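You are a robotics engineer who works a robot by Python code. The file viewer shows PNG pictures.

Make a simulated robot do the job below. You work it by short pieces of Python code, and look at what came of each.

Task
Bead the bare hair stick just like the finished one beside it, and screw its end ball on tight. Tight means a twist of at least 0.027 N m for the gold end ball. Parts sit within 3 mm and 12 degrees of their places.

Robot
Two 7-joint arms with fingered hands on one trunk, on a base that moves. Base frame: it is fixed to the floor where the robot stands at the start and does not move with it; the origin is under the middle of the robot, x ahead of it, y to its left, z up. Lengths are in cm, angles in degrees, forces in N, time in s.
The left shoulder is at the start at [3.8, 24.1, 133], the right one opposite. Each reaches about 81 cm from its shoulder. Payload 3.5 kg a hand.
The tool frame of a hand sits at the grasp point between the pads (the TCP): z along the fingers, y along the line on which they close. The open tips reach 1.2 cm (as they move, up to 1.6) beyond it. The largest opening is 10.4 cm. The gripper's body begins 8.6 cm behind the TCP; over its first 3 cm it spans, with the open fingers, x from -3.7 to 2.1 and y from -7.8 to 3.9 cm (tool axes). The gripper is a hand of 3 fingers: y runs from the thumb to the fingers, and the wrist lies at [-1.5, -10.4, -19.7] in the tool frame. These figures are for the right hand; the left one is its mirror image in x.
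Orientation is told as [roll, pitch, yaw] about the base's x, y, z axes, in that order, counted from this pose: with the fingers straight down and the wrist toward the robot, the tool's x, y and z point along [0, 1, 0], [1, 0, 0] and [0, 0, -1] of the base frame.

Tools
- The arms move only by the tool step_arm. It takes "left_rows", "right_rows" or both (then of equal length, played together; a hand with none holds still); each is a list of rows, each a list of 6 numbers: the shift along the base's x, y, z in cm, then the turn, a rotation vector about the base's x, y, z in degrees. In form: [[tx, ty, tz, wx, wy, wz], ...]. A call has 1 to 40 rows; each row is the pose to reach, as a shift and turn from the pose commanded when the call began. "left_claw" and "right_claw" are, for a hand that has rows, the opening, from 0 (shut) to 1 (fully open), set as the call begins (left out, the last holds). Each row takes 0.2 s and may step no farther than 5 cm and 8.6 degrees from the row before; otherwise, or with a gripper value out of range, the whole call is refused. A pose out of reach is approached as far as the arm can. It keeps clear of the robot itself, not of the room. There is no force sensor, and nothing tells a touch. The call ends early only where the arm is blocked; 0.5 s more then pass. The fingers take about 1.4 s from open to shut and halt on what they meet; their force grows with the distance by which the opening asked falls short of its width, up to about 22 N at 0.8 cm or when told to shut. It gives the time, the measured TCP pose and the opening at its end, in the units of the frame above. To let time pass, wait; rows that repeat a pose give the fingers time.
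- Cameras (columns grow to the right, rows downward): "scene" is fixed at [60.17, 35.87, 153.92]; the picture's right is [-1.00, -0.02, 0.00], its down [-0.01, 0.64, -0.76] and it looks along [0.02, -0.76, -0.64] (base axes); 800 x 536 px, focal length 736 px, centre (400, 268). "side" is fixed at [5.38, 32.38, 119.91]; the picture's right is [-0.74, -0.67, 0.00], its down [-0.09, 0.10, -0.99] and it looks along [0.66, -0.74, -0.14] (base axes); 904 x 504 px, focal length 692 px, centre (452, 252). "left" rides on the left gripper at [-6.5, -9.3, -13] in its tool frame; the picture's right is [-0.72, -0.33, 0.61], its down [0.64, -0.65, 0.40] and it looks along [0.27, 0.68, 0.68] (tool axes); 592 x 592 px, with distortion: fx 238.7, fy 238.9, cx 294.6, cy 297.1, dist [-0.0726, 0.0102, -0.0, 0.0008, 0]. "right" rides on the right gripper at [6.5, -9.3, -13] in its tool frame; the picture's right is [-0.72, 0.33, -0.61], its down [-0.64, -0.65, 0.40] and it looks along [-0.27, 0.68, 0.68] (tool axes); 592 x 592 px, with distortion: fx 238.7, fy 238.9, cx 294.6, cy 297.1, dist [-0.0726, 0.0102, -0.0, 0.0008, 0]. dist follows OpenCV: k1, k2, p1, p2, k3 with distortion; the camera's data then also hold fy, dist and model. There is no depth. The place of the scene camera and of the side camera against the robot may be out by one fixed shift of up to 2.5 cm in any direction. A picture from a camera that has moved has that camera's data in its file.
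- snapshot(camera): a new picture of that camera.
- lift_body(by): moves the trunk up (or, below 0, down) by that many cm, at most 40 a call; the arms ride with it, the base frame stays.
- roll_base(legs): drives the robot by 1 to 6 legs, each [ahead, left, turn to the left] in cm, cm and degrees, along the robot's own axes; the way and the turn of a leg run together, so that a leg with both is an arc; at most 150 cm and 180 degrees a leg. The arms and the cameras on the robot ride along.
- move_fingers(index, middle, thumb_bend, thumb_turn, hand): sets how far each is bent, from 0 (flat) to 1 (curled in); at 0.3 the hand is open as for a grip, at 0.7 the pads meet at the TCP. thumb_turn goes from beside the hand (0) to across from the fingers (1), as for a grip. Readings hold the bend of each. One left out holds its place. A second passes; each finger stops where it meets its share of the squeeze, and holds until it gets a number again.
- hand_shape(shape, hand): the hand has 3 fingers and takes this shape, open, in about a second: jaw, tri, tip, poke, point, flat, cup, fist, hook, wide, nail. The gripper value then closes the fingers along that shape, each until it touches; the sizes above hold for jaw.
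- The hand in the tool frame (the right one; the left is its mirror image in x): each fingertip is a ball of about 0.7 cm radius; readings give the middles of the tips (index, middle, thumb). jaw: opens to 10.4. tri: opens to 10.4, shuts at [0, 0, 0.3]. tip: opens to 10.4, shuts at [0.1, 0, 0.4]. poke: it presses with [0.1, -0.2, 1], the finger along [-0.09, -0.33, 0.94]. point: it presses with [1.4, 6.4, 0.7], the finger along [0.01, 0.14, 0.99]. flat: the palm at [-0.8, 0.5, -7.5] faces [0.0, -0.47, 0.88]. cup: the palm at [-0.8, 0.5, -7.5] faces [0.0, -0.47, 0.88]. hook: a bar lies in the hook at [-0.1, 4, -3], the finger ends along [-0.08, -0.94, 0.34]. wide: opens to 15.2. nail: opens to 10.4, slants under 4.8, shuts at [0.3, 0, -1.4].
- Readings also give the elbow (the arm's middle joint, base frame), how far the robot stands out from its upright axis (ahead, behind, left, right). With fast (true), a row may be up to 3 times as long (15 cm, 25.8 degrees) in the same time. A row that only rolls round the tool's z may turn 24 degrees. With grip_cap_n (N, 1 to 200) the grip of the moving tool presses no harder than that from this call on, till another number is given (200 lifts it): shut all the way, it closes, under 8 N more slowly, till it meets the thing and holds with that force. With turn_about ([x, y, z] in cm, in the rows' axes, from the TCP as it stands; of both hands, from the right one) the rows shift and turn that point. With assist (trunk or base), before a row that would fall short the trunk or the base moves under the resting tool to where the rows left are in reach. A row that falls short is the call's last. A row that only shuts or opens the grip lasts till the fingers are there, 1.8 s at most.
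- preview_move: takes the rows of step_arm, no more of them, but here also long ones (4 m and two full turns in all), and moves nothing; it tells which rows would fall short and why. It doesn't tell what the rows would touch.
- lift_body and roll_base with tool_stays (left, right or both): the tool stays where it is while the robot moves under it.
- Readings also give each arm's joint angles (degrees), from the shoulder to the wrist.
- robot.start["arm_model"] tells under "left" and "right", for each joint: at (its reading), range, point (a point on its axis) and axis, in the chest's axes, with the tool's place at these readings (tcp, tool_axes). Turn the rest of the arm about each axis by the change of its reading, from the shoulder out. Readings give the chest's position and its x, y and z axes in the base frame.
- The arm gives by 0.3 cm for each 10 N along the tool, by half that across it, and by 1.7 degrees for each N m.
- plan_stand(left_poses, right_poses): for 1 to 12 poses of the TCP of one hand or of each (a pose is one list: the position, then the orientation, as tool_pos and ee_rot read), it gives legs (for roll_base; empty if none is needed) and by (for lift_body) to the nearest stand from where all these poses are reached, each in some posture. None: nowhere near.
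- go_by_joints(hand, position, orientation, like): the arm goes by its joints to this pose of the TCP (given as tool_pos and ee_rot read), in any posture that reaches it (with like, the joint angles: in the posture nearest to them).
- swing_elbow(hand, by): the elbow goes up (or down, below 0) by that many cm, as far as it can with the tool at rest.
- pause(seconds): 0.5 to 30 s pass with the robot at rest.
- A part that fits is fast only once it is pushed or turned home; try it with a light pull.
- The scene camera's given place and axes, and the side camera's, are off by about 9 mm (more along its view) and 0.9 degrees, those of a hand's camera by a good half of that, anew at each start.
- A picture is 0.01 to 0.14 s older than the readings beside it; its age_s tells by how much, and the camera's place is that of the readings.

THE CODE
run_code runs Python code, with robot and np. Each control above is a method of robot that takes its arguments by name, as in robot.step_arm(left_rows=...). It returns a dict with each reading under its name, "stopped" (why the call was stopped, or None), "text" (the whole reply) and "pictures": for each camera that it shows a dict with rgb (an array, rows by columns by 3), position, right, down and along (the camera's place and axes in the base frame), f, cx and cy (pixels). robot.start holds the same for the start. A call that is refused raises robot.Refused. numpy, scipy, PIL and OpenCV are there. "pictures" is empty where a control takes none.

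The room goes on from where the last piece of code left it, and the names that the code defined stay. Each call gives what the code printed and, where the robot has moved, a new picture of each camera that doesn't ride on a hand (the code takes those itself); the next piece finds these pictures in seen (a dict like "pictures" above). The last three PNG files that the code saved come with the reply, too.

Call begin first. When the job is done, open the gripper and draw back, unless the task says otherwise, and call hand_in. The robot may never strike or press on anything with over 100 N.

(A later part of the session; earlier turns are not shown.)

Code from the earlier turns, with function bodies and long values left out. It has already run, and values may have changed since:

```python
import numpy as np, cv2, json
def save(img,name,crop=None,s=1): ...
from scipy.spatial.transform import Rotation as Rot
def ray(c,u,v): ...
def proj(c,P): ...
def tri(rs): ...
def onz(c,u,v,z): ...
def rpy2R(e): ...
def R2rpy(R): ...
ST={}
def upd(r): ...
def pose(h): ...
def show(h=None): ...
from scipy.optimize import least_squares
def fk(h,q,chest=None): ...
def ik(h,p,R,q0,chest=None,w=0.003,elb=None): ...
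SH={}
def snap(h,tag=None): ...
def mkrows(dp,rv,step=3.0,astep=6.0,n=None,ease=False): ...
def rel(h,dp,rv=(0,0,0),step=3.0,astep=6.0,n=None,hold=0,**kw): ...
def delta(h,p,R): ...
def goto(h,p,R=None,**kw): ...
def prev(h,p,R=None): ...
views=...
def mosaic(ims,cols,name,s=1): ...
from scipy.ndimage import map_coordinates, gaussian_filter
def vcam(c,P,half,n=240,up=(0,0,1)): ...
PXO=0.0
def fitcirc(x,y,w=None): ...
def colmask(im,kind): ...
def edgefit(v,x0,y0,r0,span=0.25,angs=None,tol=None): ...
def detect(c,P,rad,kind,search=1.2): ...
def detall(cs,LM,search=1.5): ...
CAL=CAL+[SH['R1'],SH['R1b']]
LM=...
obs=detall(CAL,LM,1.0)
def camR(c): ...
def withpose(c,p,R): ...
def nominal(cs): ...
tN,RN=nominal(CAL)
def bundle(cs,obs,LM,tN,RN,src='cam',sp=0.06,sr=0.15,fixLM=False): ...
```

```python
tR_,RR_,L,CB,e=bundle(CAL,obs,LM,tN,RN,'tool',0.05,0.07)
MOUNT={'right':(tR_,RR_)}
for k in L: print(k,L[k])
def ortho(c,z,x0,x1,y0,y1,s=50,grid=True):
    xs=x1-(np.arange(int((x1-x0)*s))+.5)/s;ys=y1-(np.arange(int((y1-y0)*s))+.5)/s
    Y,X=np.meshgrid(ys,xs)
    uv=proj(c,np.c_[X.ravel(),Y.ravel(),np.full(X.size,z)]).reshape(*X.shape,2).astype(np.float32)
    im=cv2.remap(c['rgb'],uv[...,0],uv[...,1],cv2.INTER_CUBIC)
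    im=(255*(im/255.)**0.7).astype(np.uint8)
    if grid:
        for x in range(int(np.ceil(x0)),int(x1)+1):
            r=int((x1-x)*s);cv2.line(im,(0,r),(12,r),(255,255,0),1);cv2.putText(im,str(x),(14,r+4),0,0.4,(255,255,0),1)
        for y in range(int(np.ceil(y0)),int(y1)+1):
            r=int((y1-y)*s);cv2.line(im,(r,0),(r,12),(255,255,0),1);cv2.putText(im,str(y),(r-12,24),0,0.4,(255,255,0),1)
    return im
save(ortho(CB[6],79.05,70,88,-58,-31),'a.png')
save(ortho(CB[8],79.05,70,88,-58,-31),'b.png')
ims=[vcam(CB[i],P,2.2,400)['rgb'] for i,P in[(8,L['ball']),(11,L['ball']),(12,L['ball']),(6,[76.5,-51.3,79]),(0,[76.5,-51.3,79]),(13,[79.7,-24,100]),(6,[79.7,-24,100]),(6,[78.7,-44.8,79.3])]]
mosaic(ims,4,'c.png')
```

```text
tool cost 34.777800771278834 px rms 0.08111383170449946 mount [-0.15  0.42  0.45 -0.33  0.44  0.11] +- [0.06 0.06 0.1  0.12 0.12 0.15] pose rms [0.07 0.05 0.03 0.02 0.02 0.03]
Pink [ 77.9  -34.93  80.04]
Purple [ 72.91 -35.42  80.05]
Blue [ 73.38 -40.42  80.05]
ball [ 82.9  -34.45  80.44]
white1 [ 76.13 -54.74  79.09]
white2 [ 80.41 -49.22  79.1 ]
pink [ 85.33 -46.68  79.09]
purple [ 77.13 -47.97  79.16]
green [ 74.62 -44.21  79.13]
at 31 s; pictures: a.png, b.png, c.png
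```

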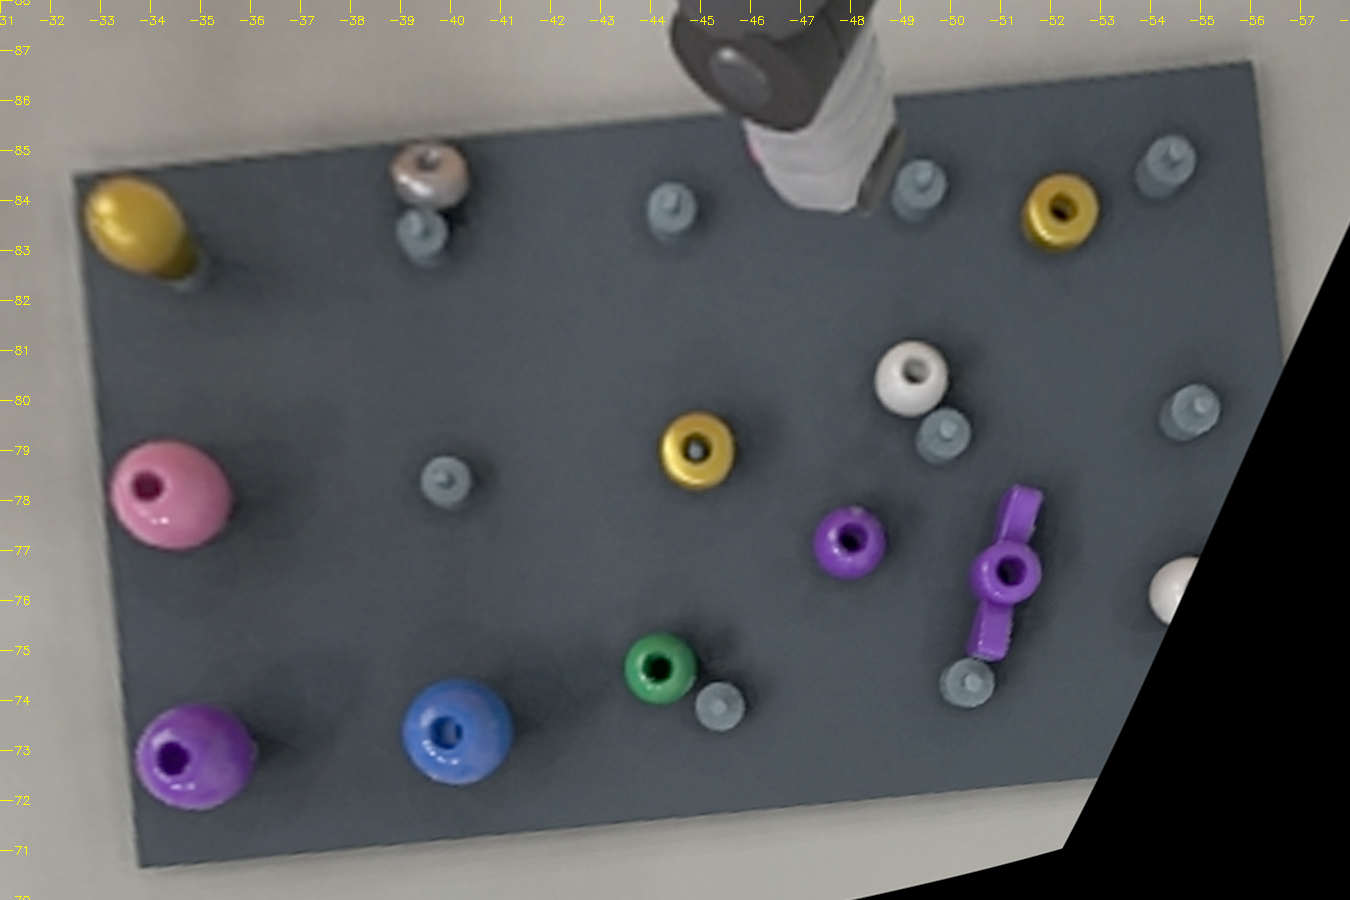

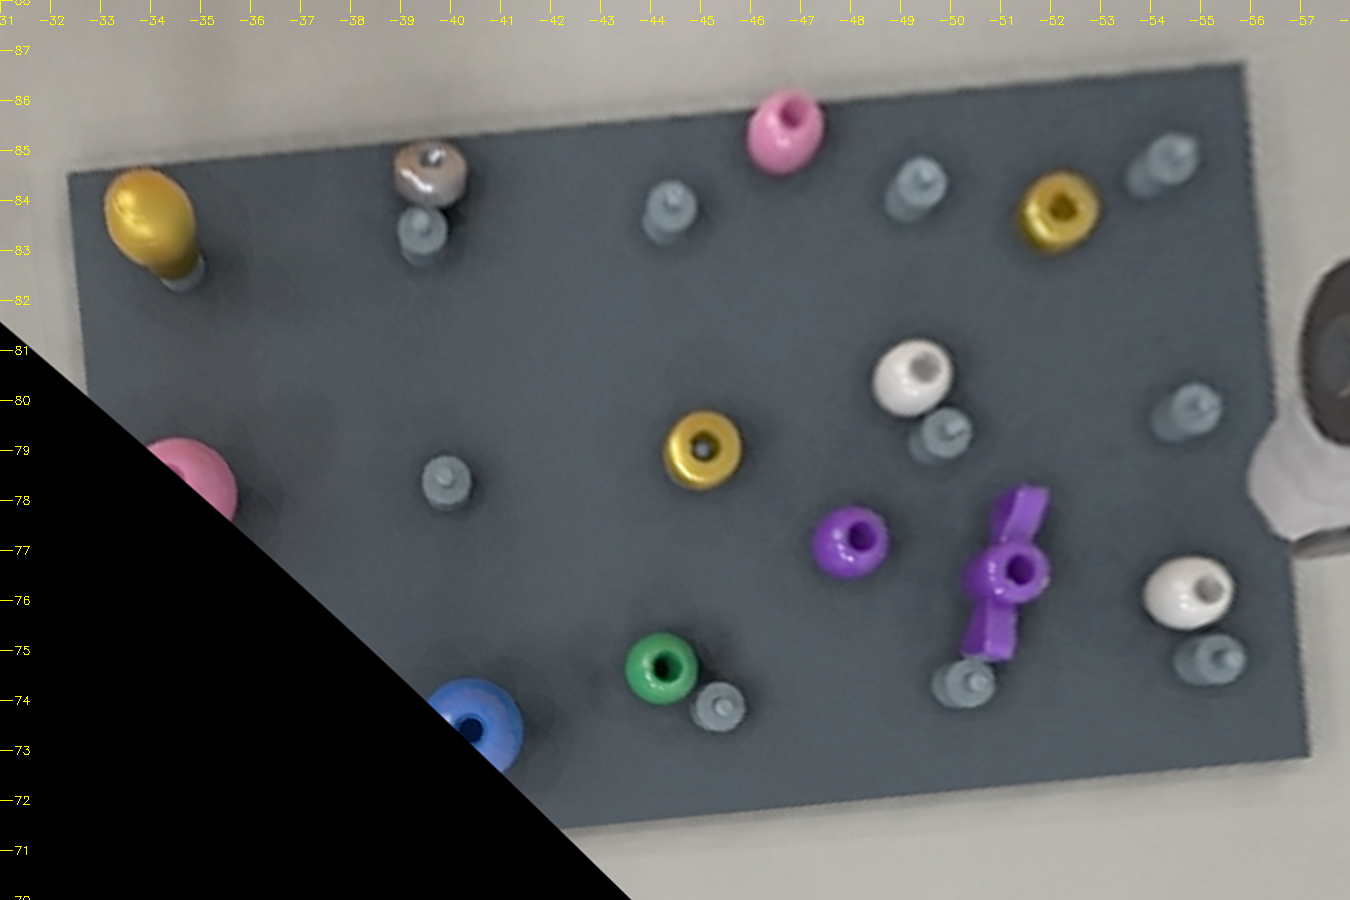

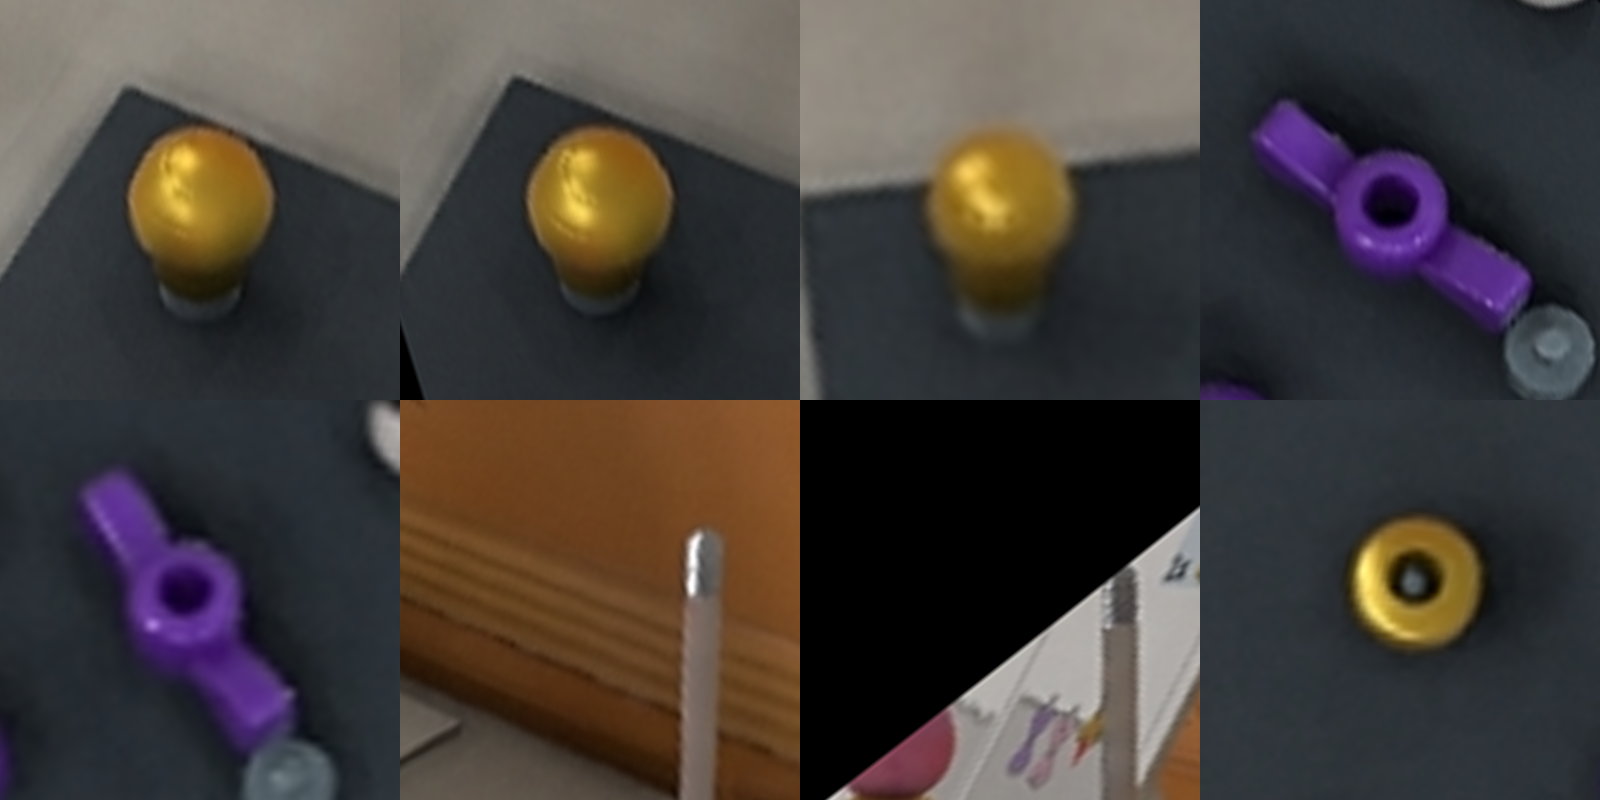

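```python
def cal(c):
    t,R=MOUNT[c['hand']];return withpose(c,c['tp']+c['tR']@t,c['tR']@R)
# rod tip, first estimate
def vpt(c,P,half,n,u,v): 
    w=vcam(c,P,half,n);return ray(w,u,v)
print(tri([vpt(CB[13],[79.7,-24,100],2.2,400,303,128),vpt(CB[6],[79.7,-24,100],2.2,400,324,164),ray(CB[14],1409-1184,1408-1184)]))
T=np.array([80,-24.4,100.7])
tL,RL=nominal([SH['L0']]);MOUNT['left']=(tL,RL)
refstick=np.array([[79.2,-15.8,z] for z in np.arange(82,102.6,1)])
q0=np.array(ST['left_joint angles'])
handpts=np.array([[x,y,z] for x in(-2.8,2.8) for y in(-5.2,4.1) for z in(-12.9,-7,-1.2)])
for cam in([67,-5,103],[65,-3,104],[64,-8,103],[62,-10,103]):
  for pitch in(-60,-75):
    for yaw in(-25,-35,-45):
        R=rpy2R([0,pitch,yaw]);p=np.array(cam)-R@tL
        q,err,P=ik('left',p,R,q0)
        c=withpose(SH['L0'],cam,R@RL)
        hp=handpts@R.T+p
        print(cam,pitch,yaw,'tcp',p,'err %.2f'%err,q.round(),'elb',P[3].round(),'uv',proj(c,T).round(),'d %.1f'%np.linalg.norm(T-cam),'clr %.1f'%np.min(np.linalg.norm(hp[:,None]-refstick,axis=2)))
```

```text
(array([ 81.01, -24.25, 100.4 ]), [0.12, 0.04, 0.15])
mount scatter [0. 0. 0.] [0. 0. 0.]
[67, -5, 103] -60 -25 tcp [ 84.17  -5.98 104.47] err 0.01 [ 64.  28. -75. 116. -31. -55.  82.] elb [ 58.  32. 102.] uv [553. 216.] d 23.5 clr 8.8
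[67, -5, 103] -60 -35 tcp [ 83.74  -8.94 104.47] err 0.01 [ 57.  25. -66. 112. -25. -39.  74.] elb [57. 31. 99.] uv [496. 257.] d 23.5 clr 6.7
[67, -5, 103] -60 -45 tcp [ 82.8  -11.79 104.47] err 0.01 [ 53.  22. -59. 108. -11. -25.  58.] elb [56. 29. 98.] uv [450. 290.] d 23.5 clr 4.7
[67, -5, 103] -75 -25 tcp [ 83.33  -5.59 108.55] err 0.01 [ 71.  29. -87. 115. -51. -62. 102.] elb [ 59.  32. 104.] uv [637. 269.] d 23.5 clr 9.0
[67, -5, 103] -75 -35 tcp [ 82.98  -8.41 108.55] err 0.01 [ 70.  29. -83. 112. -55. -49. 108.] elb [ 59.  32. 104.] uv [565. 314.] d 23.5 clr 6.8
[67, -5, 103] -75 -45 tcp [ 82.14 -11.14 108.55] err 0.01 [ 70.  28. -82. 108. -61. -38. 119.] elb [ 59.  32. 104.] uv [510. 349.] d 23.5 clr 4.9
[65, -3, 104] -60 -25 tcp [ 82.17  -3.98 105.47] err 0.01 [ 62.  32. -73. 123. -29. -57.  80.] elb [ 57.  34. 102.] uv [553. 228.] d 26.3 clr 10.9
[65, -3, 104] -60 -35 tcp [ 81.74  -6.94 105.47] err 0.01 [ 56.  30. -65. 119. -23. -42.  72.] elb [ 56.  33. 100.] uv [496. 267.] d 26.3 clr 8.9
[65, -3, 104] -60 -45 tcp [ 80.8   -9.79 105.47] err 0.01 [ 53.  26. -59. 115. -10. -28.  58.] elb [55. 31. 98.] uv [450. 300.] d 26.3 clr 7.2
[65, -3, 104] -75 -25 tcp [ 81.33  -3.59 109.55] err 0.01 [ 68.  34. -83. 122. -50. -61.  98.] elb [ 58.  35. 104.] uv [639. 283.] d 26.3 clr 11.2
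[65, -3, 104] -75 -35 tcp [ 80.98  -6.41 109.55] err 0.01 [ 65.  33. -78. 119. -52. -47. 102.] elb [ 57.  34. 103.] uv [566. 326.] d 26.3 clr 9.2
[65, -3, 104] -75 -45 tcp [ 80.14  -9.14 109.55] err 0.01 [ 37.  17. -43. 115. -15. -13.  47.] elb [50. 27. 92.] uv [511. 360.] d 26.3 clr 7.6
[64, -8, 103] -60 -25 tcp [ 81.17  -8.98 104.47] err 0.00 [ 67.  23. -81. 118. -32. -64.  83.] elb [ 59.  30. 102.] uv [494. 259.] d 23.0 clr 6.4
[64, -8, 103] -60 -35 tcp [ 80.74 -11.94 104.47] err 0.01 [ 62.  22. -74. 115. -29. -49.  79.] elb [ 58.  29. 100.] uv [448. 292.] d 23.0 clr 4.8
[64, -8, 103] -60 -45 tcp [ 79.8  -14.79 104.47] err 0.01 [ 55.  19. -65. 111. -20. -33.  65.] elb [57. 28. 98.] uv [408. 322.] d 23.0 clr 4.3
[64, -8, 103] -75 -25 tcp [ 80.33  -8.59 108.55] err 0.01 [ 73.  24. -91. 118. -50. -70.  98.] elb [ 60.  30. 105.] uv [563. 316.] d 23.0 clr 6.5
[64, -8, 103] -75 -35 tcp [ 79.98 -11.41 108.55] err 0.01 [ 71.  25. -88. 115. -52. -56. 103.] elb [ 60.  30. 104.] uv [508. 351.] d 23.0 clr 4.9
[64, -8, 103] -75 -45 tcp [ 79.14 -14.14 108.55] err 0.01 [ 69.  24. -84. 111. -57. -43. 110.] elb [ 60.  30. 103.] uv [460. 382.] d 23.0 clr 4.5
[62, -10, 103] -60 -25 tcp [ 79.17 -10.98 104.47] err 0.00 [ 68.  20. -85. 119. -32. -70.  83.] elb [ 60.  28. 103.] uv [461. 283.] d 23.2 clr 5.9
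[62, -10, 103] -60 -35 tcp [ 78.74 -13.94 104.47] err 0.01 [ 64.  20. -79. 116. -30. -55.  80.] elb [ 59.  28. 101.] uv [420. 313.] d 23.2 clr 5.3
[62, -10, 103] -60 -45 tcp [ 77.8  -16.79 104.47] err 0.01 [ 58.  17. -71. 113. -24. -38.  71.] elb [57. 27. 98.] uv [383. 341.] d 23.2 clr 4.1
[62, -10, 103] -75 -25 tcp [ 78.33 -10.59 108.55] err 0.01 [ 74.  20. -94. 118. -49. -75.  96.] elb [ 61.  28. 105.] uv [523. 341.] d 23.2 clr 6.0
[62, -10, 103] -75 -35 tcp [ 77.98 -13.41 108.55] err 0.01 [ 72.  21. -91. 116. -51. -61. 101.] elb [ 61.  28. 104.] uv [474. 373.] d 23.2 clr 5.4
[62, -10, 103] -75 -45 tcp [ 77.14 -16.14 108.55] err 0.01 [ 70.  21. -87. 112. -55. -48. 107.] elb [ 60.  28. 103.] uv [430. 401.] d 23.2 clr 4.3
at 31 s; pictures: none, as the robot has not moved
```

```python
r=upd(robot.hand_shape(shape='fist',hand='left'));print(ST['left_fingertips'],ST['left_bend'])
LOBS=([83.0,-8.0,105.0],[0,-60,-35])
prev('left',[78,-4,110],[0,-55,-32])
goto('left',[78,-4,110],[0,-55,-32],hold=1);show()
c=snap('left','L1');save(c['rgb'],'a.png',None,1.6)
```

```text
[[-0.58, -0.7, -5.25], [0.94, -0.8, -5.2], [-2.22, 2.25, -2.0]] [0.97, 0.97, 0.89, 0.62]
every row is in reach
left fingertips at the last pose, as now bent (base frame): [[73.7, -2.1, 112.4], [74.5, -0.8, 112.3], [76.5, -5.8, 112.9]]
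left [78.04, -4.09, 110.04] [0.1, -54.9, -32.1] w 9.6 elb [56.32, 34.92, 102.46] q [62.5, 34.0, -63.2, 133.4, -7.1, -58.3, 64.2]
right [75.98, -35.94, 103.88] [-0.1, -0.2, 20.3] w 10.4 elb [44.63, -44.72, 140.46] q [-8.3, 147.0, -5.1, 117.4, -24.0, 11.6, 158.3]
at 34 s; pictures: scene, side, a.png
```

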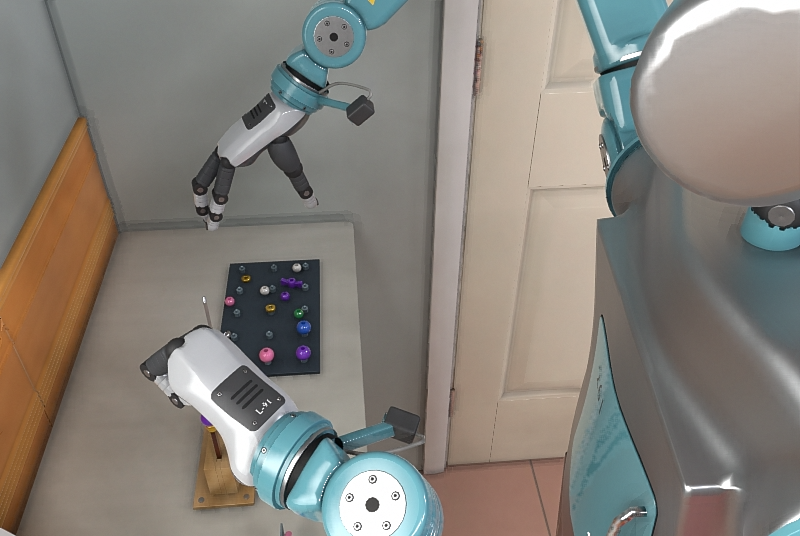

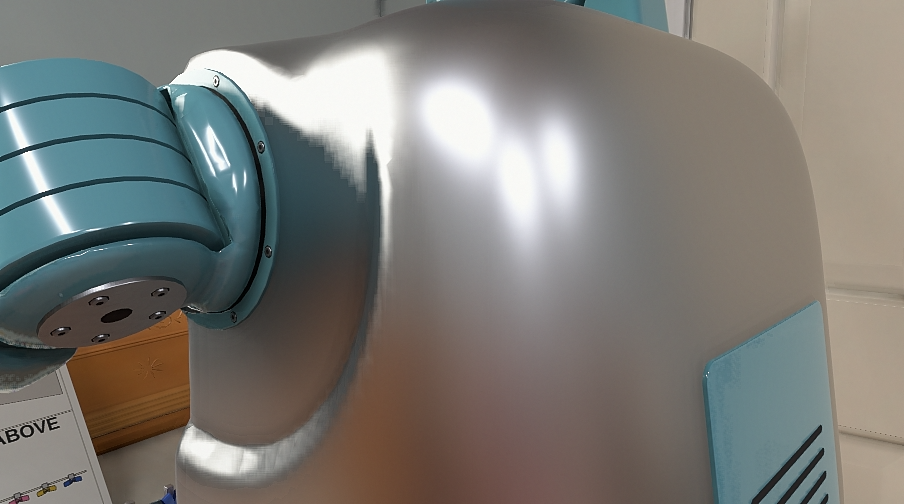

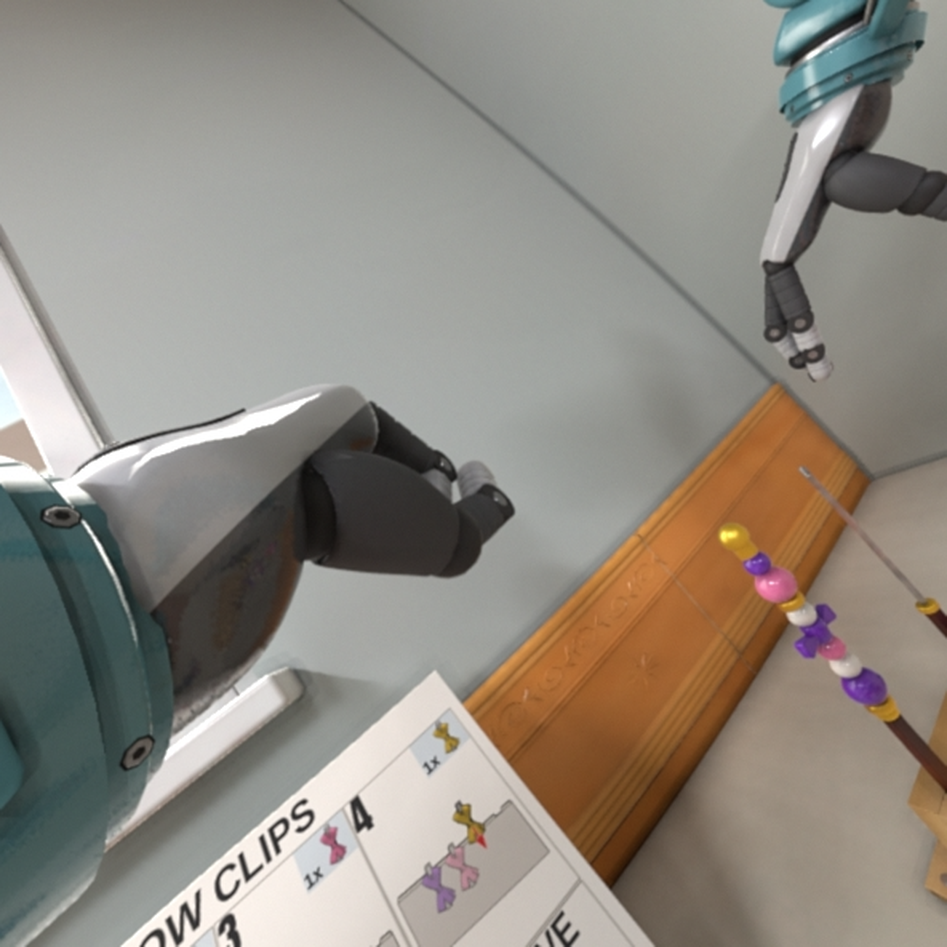

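```python
def lview(cam,e):
    R=rpy2R(e);p=np.array(cam)-R@MOUNT['left'][0]
    hp=handpts@R.T+p
    clr=np.min(np.linalg.norm(hp[:,None]-(refstick+[0.8,0,0]),axis=2))
    print('tcp',p,'clr',round(clr,1),'ymax',hp[:,1].max().round(1))
    assert clr>4.5
    goto('left',p,e,hold=1,step=2.5);return snap('left')
CL=[SH['L1']]
for cam,e in [([67,-5,103],[0,-60,-35]),([67,-9,98],[0,-50,-17]),([62,-10,96],[0,-45,-17]),([60,-10,103],[0,-30,-25]),([62,-8,112],[0,-20,-35]),([64,-10,118],[0,-15,-50]),([62,-6,116],[15,-30,-45])]:
    CL.append(lview(cam,e))
mosaic([c['rgb'] for c in CL[1:7]],3,'a.png')
save(vcam(cal(CL[2]),[80,-15.8,95],9,1100)['rgb'],'b.png')
save(vcam(cal(CL[3]),[80.4,-20,95],9,1100)['rgb'],'c.png')
```

```text
tcp [ 83.74  -8.94 104.47] clr 6.7 ymax 1.2
tcp [84.15 -7.58 96.67] clr 6.8 ymax -1.0
tcp [78.98 -8.53 93.28] clr 4.0 ymax -2.1
Traceback (most recent call last):
  File "code14", line 11, in <module>
    CL.append(lview(cam,e))
              ~~~~~^^^^^^^
  File "code14", line 7, in lview
    assert clr>4.5
           ^^^^^^^
AssertionError
at 37 s; pictures: scene, side
```

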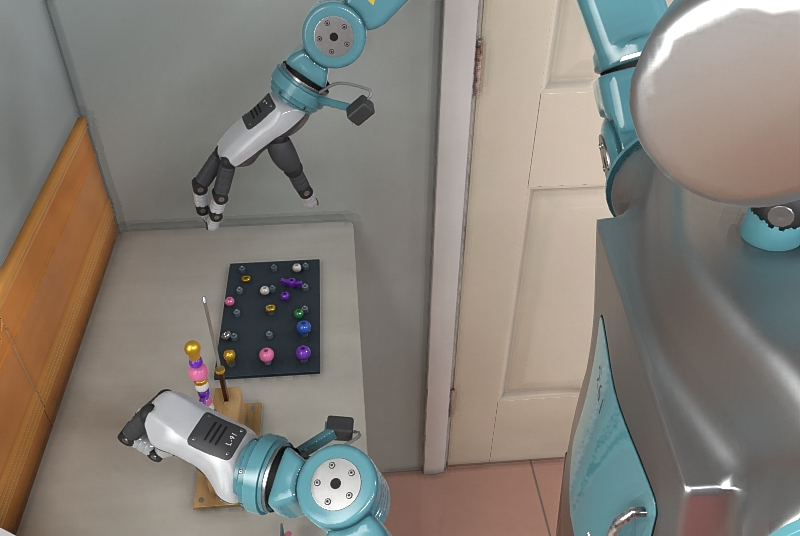

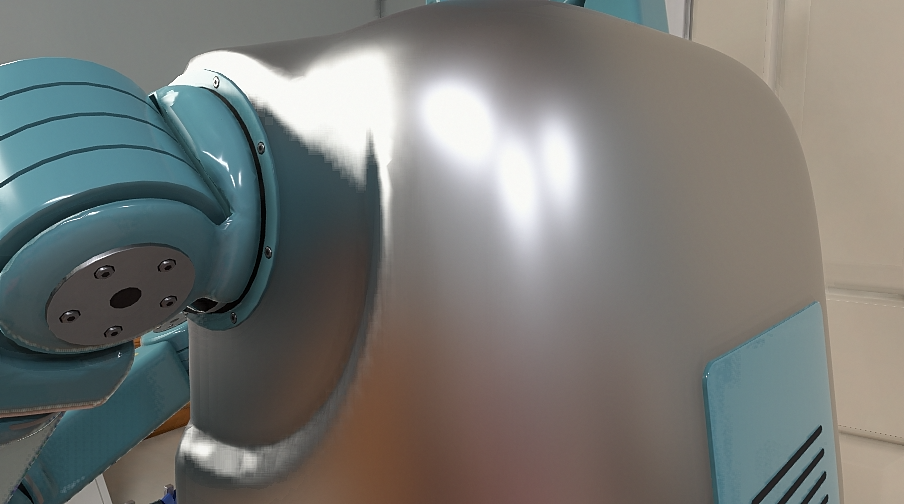

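```python
save(vcam(cal(CL[2]),[80,-15.8,96],8,1100)['rgb'],'b.png')
for cam,e in [([62,-8,103],[0,-50,-17]),([61,-9,108],[0,-35,-25]),([62,-8,114],[0,-25,-35]),([64,-9,119],[0,-25,-50]),([62,-6,118],[10,-35,-45])]:
    CL.append(lview(cam,e));show('left')
mosaic([c['rgb'] for c in CL[2:8]],3,'a.png')
```

```text
tcp [ 79.15  -6.58 101.67] clr 7.0 ymax -0.0
left [79.23, -6.66, 101.79] [0.4, -49.8, -17.1] w 9.6 elb [54.21, 26.48, 95.8] q [49.0, 17.4, -65.5, 123.4, -27.1, -72.4, 60.3]
tcp [ 77.37  -9.61 102.58] clr 4.9 ymax -2.1
left [77.29, -9.54, 102.36] [0.3, -35.1, -25.4] w 9.6 elb [57.78, 24.62, 98.47] q [56.7, 12.8, -60.9, 123.6, -1.1, -80.7, 49.8]
tcp [ 77.06 -10.77 106.04] clr 7.2 ymax -2.6
left [77.01, -10.78, 106.24] [-0.3, -25.1, -34.7] w 9.6 elb [61.35, 23.13, 103.07] q [67.4, 10.1, -53.8, 118.3, 23.8, -84.9, 41.4]
tcp [ 77.83 -15.57 111.04] clr 10.5 ymax -6.0
left [77.83, -15.45, 110.91] [0.3, -25.1, -50.1] w 9.6 elb [63.23, 20.55, 106.67] q [75.5, 4.9, -49.9, 105.2, 40.6, -75.9, 26.6]
tcp [ 78.19 -10.1  113.65] clr 13.6 ymax -1.4
left [78.22, -10.19, 113.71] [9.9, -34.8, -45.1] w 9.6 elb [62.81, 25.05, 107.58] q [76.2, 13.8, -53.1, 120.0, 26.8, -78.5, 36.2]
at 42 s; pictures: scene, side, b.png, a.png
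```

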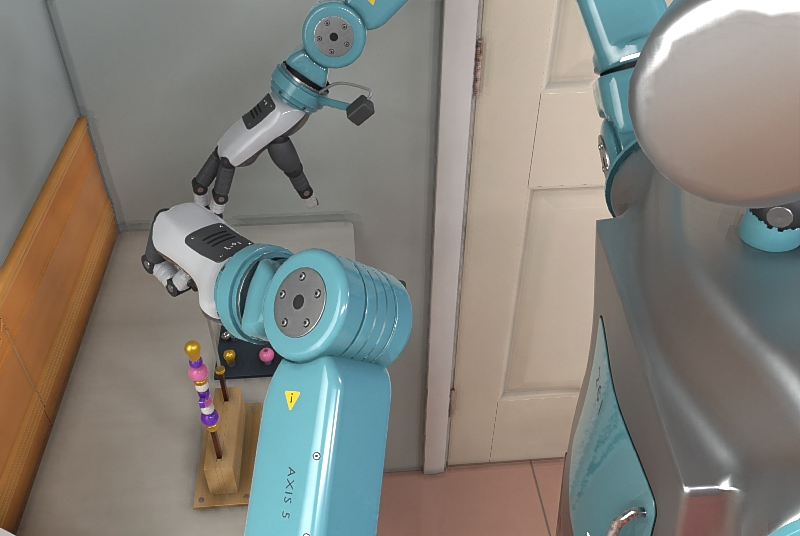

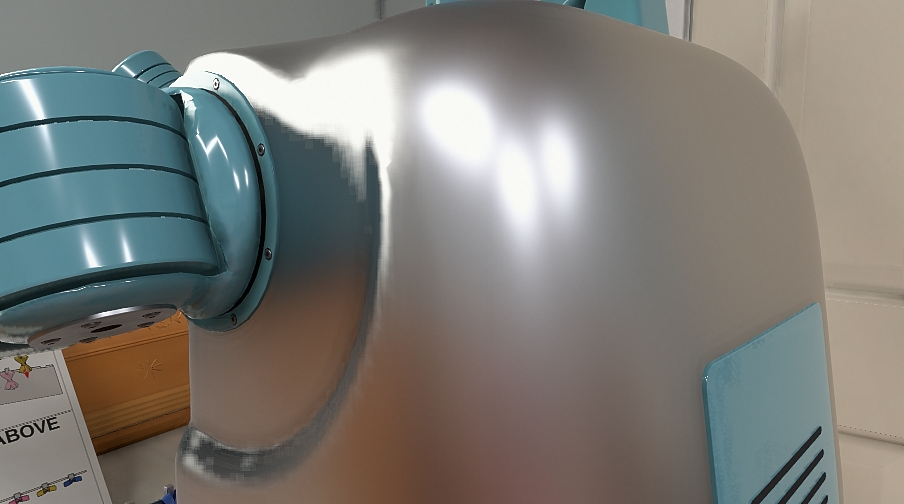

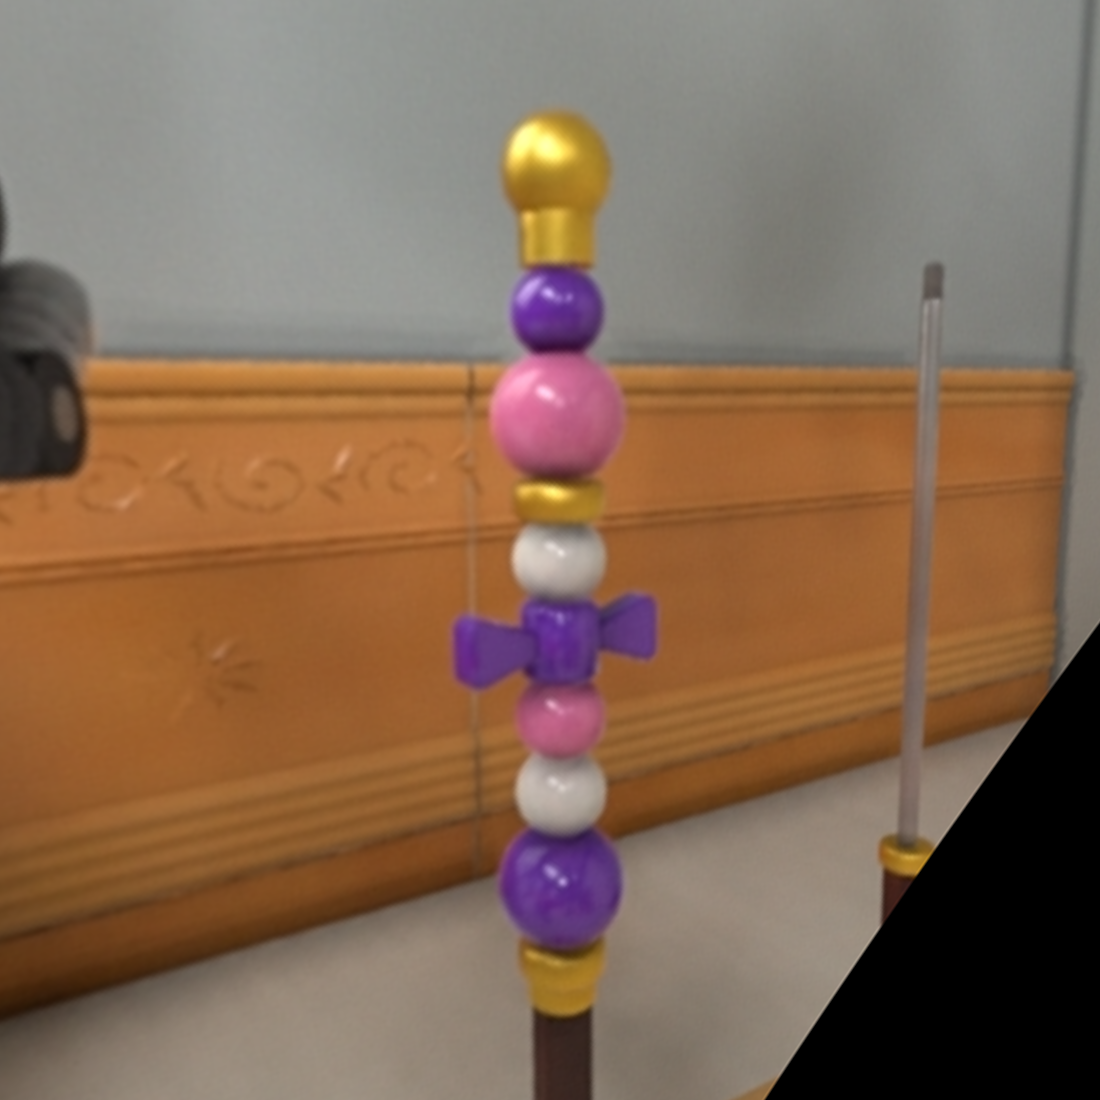

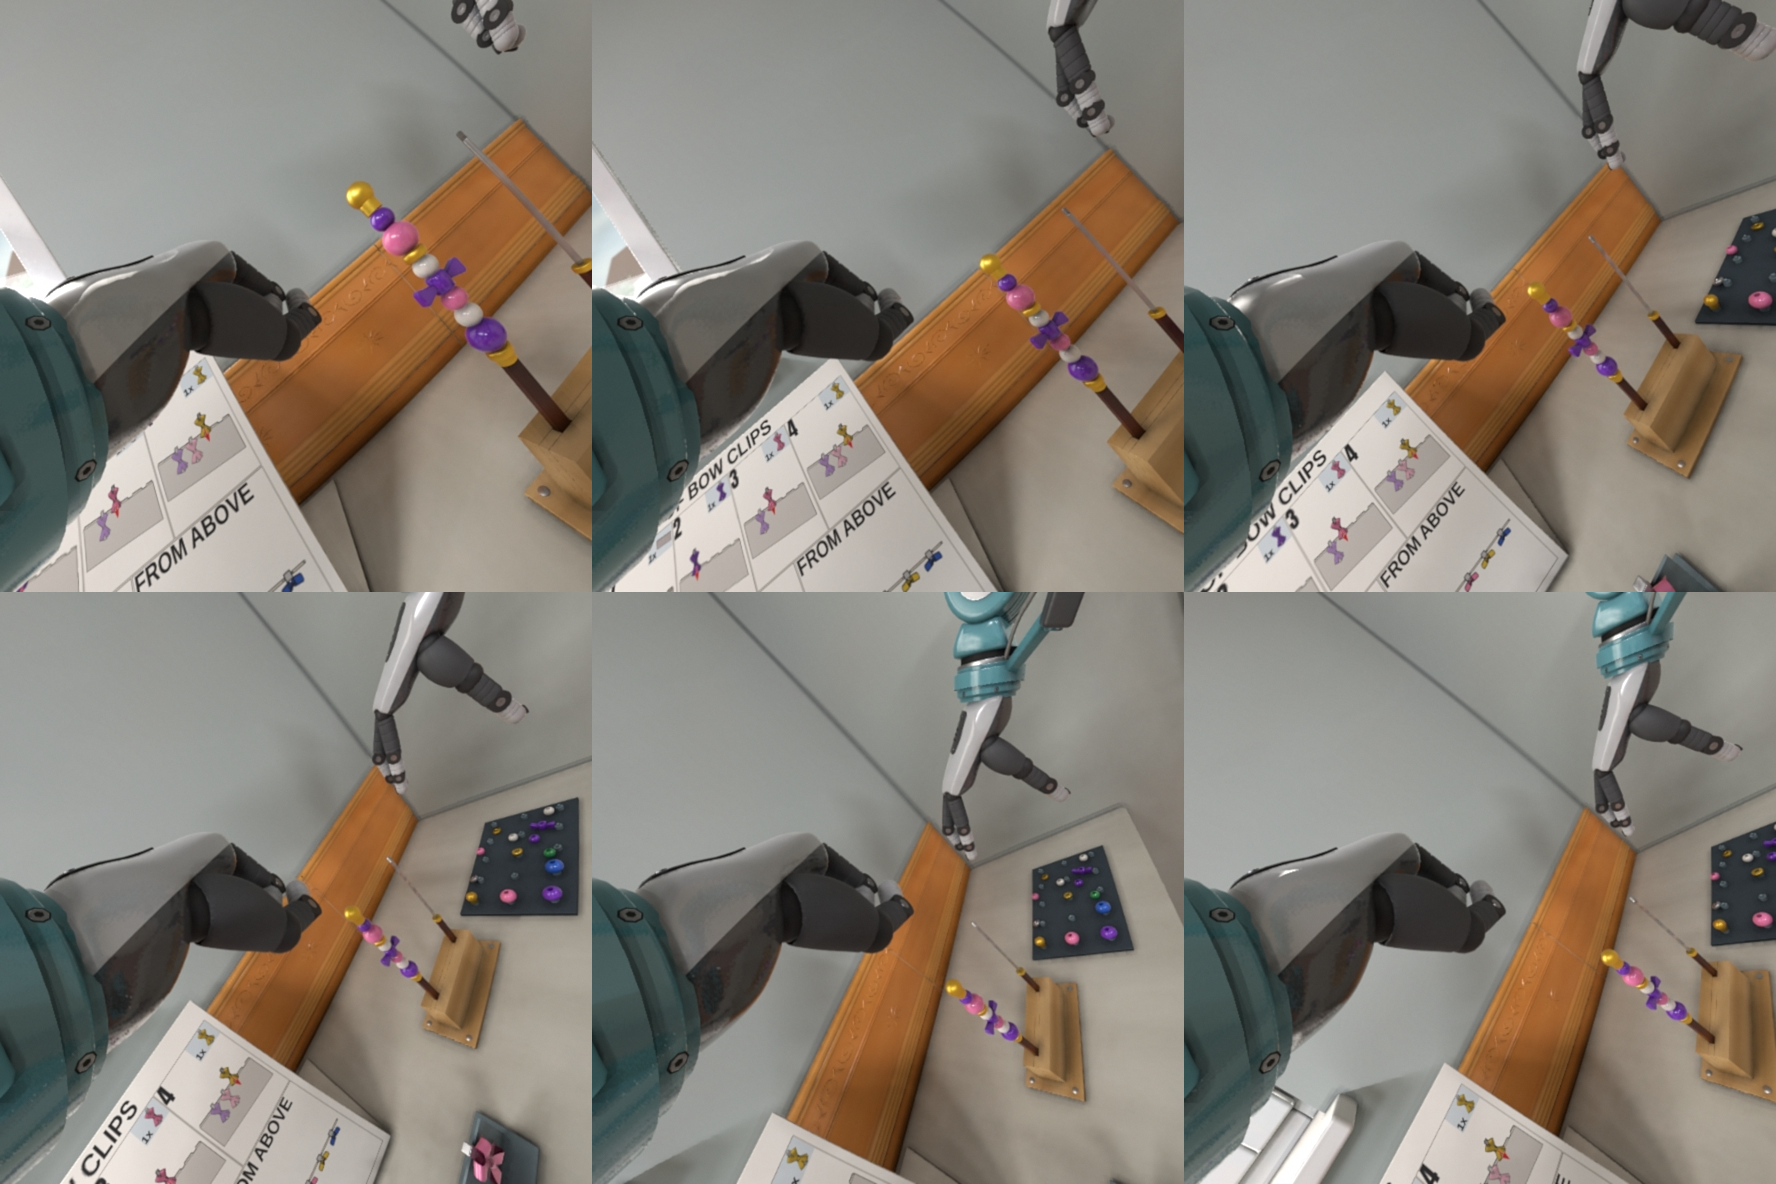

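```python
goto('left',[80,-5,110],[0,-55,-35]);goto('left',[83.7,-8.5,104.7],[0,-60,-35],hold=1)
CL.append(snap('left'))
CR=[snap('right')]
goto('right',[78,-30,105],[0,0,20],hold=1);show()
def claw(v,h='right',hold=2,**kw):
    r=upd(robot.step_arm(**{h+'_rows':[[0]*6]*hold,h+'_claw':v},**kw));return r
def tips(h='right'): return np.array(ST[h+'_fingertips'])
ims=[]
for sh in('jaw','tri','tip','nail'):
    upd(robot.hand_shape(shape=sh,hand='right'))
    for v in(0.3,0.2,0.135,0.05):
        claw(v,hold=4);print(sh,v,ST['right_gripper_width'],ST['right_fingertips'],ST['right_bend'])
        if v==0.135:
            a=snap('left','F_L_'+sh);b=snap('right','F_R_'+sh);p,R=pose('right')
            ims+=[vcam(cal(a),p+[0,0,1.5],4,450)['rgb'],vcam(cal(b),p,4,450)['rgb']]
            SH['F_R_'+sh]['tips']=tips()
mosaic(ims,4,'a.png')
```

```text
left [83.73, -8.46, 104.41] [0.5, -59.9, -35.5] w 9.6 elb [52.76, 27.16, 94.13] q [43.2, 17.9, -49.0, 112.6, -13.6, -33.0, 47.1]
right [76.59, -34.0, 104.28] [0.6, -0.4, 20.0] w 10.4 elb [45.3, -44.43, 140.68] q [-9.7, 147.5, -1.1, 117.0, -33.0, 12.0, 169.8]
jaw 0.3 3.05 [[0.64, 2.23, 0.36], [-1.09, 2.19, 0.42], [-0.03, -2.38, 0.32]] [0.58, 0.58, 0.59, 1.0]
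jaw 0.2 2.13 [[0.62, 1.84, 0.35], [-1.09, 1.78, 0.36], [0.04, -1.82, 0.33]] [0.62, 0.62, 0.62, 1.0]
jaw 0.135 1.37 [[0.65, 1.39, 0.43], [-1.1, 1.45, 0.34], [0.02, -1.51, 0.32]] [0.64, 0.65, 0.65, 1.0]
jaw 0.05 0.54 [[0.63, 0.94, 0.39], [-1.16, 1.01, 0.33], [0.02, -1.02, 0.34]] [0.69, 0.68, 0.68, 1.0]
tri 0.3 3.02 [[0.92, 2.29, 0.43], [-0.92, 2.23, 0.35], [0.01, -2.3, 0.25]] [0.58, 0.58, 0.59, 1.0]
tri 0.2 2.1 [[0.9, 1.64, 0.46], [-0.91, 1.64, 0.35], [0.0, -1.78, 0.21]] [0.62, 0.62, 0.62, 1.0]
tri 0.135 1.38 [[0.93, 1.43, 0.38], [-0.94, 1.41, 0.27], [-0.09, -1.53, 0.28]] [0.64, 0.65, 0.65, 1.0]
tri 0.05 0.58 [[0.75, 0.95, 0.38], [-0.92, 1.03, 0.37], [-0.03, -1.07, 0.22]] [0.68, 0.68, 0.68, 1.0]
tip 0.3 2.94 [[0.02, 2.18, 0.43], [-0.94, -0.44, -4.63], [-0.01, -2.17, 0.24]] [0.58, 0.93, 0.59, 1.0]
tip 0.2 1.79 [[0.01, 1.67, 0.44], [-0.94, -0.44, -4.63], [-0.02, -1.83, 0.29]] [0.62, 0.93, 0.63, 1.0]
tip 0.135 1.44 [[0.03, 1.56, 0.4], [-0.94, -0.44, -4.63], [-0.01, -1.43, 0.37]] [0.63, 0.93, 0.65, 1.0]
tip 0.05 0.56 [[0.2, 1.01, 0.38], [-0.94, -0.44, -4.63], [-0.07, -1.12, 0.34]] [0.68, 0.93, 0.68, 1.0]
nail 0.3 3.13 [[0.24, 2.22, -1.38], [-0.94, -0.44, -4.63], [0.19, -2.43, -1.53]] [0.7, 0.93, 0.5, 1.0]
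nail 0.2 2.07 [[0.27, 1.85, -1.38], [-0.94, -0.44, -4.63], [0.11, -1.7, -1.52]] [0.72, 0.93, 0.5, 1.0]
nail 0.135 1.46 [[0.27, 1.43, -1.37], [-0.94, -0.44, -4.63], [0.33, -1.52, -1.5]] [0.73, 0.93, 0.5, 1.0]
nail 0.05 0.47 [[0.46, 1.0, -1.45], [-0.94, -0.44, -4.63], [0.33, -0.99, -1.34]] [0.75, 0.93, 0.5, 1.0]
at 77 s; pictures: scene, side, a.png
```

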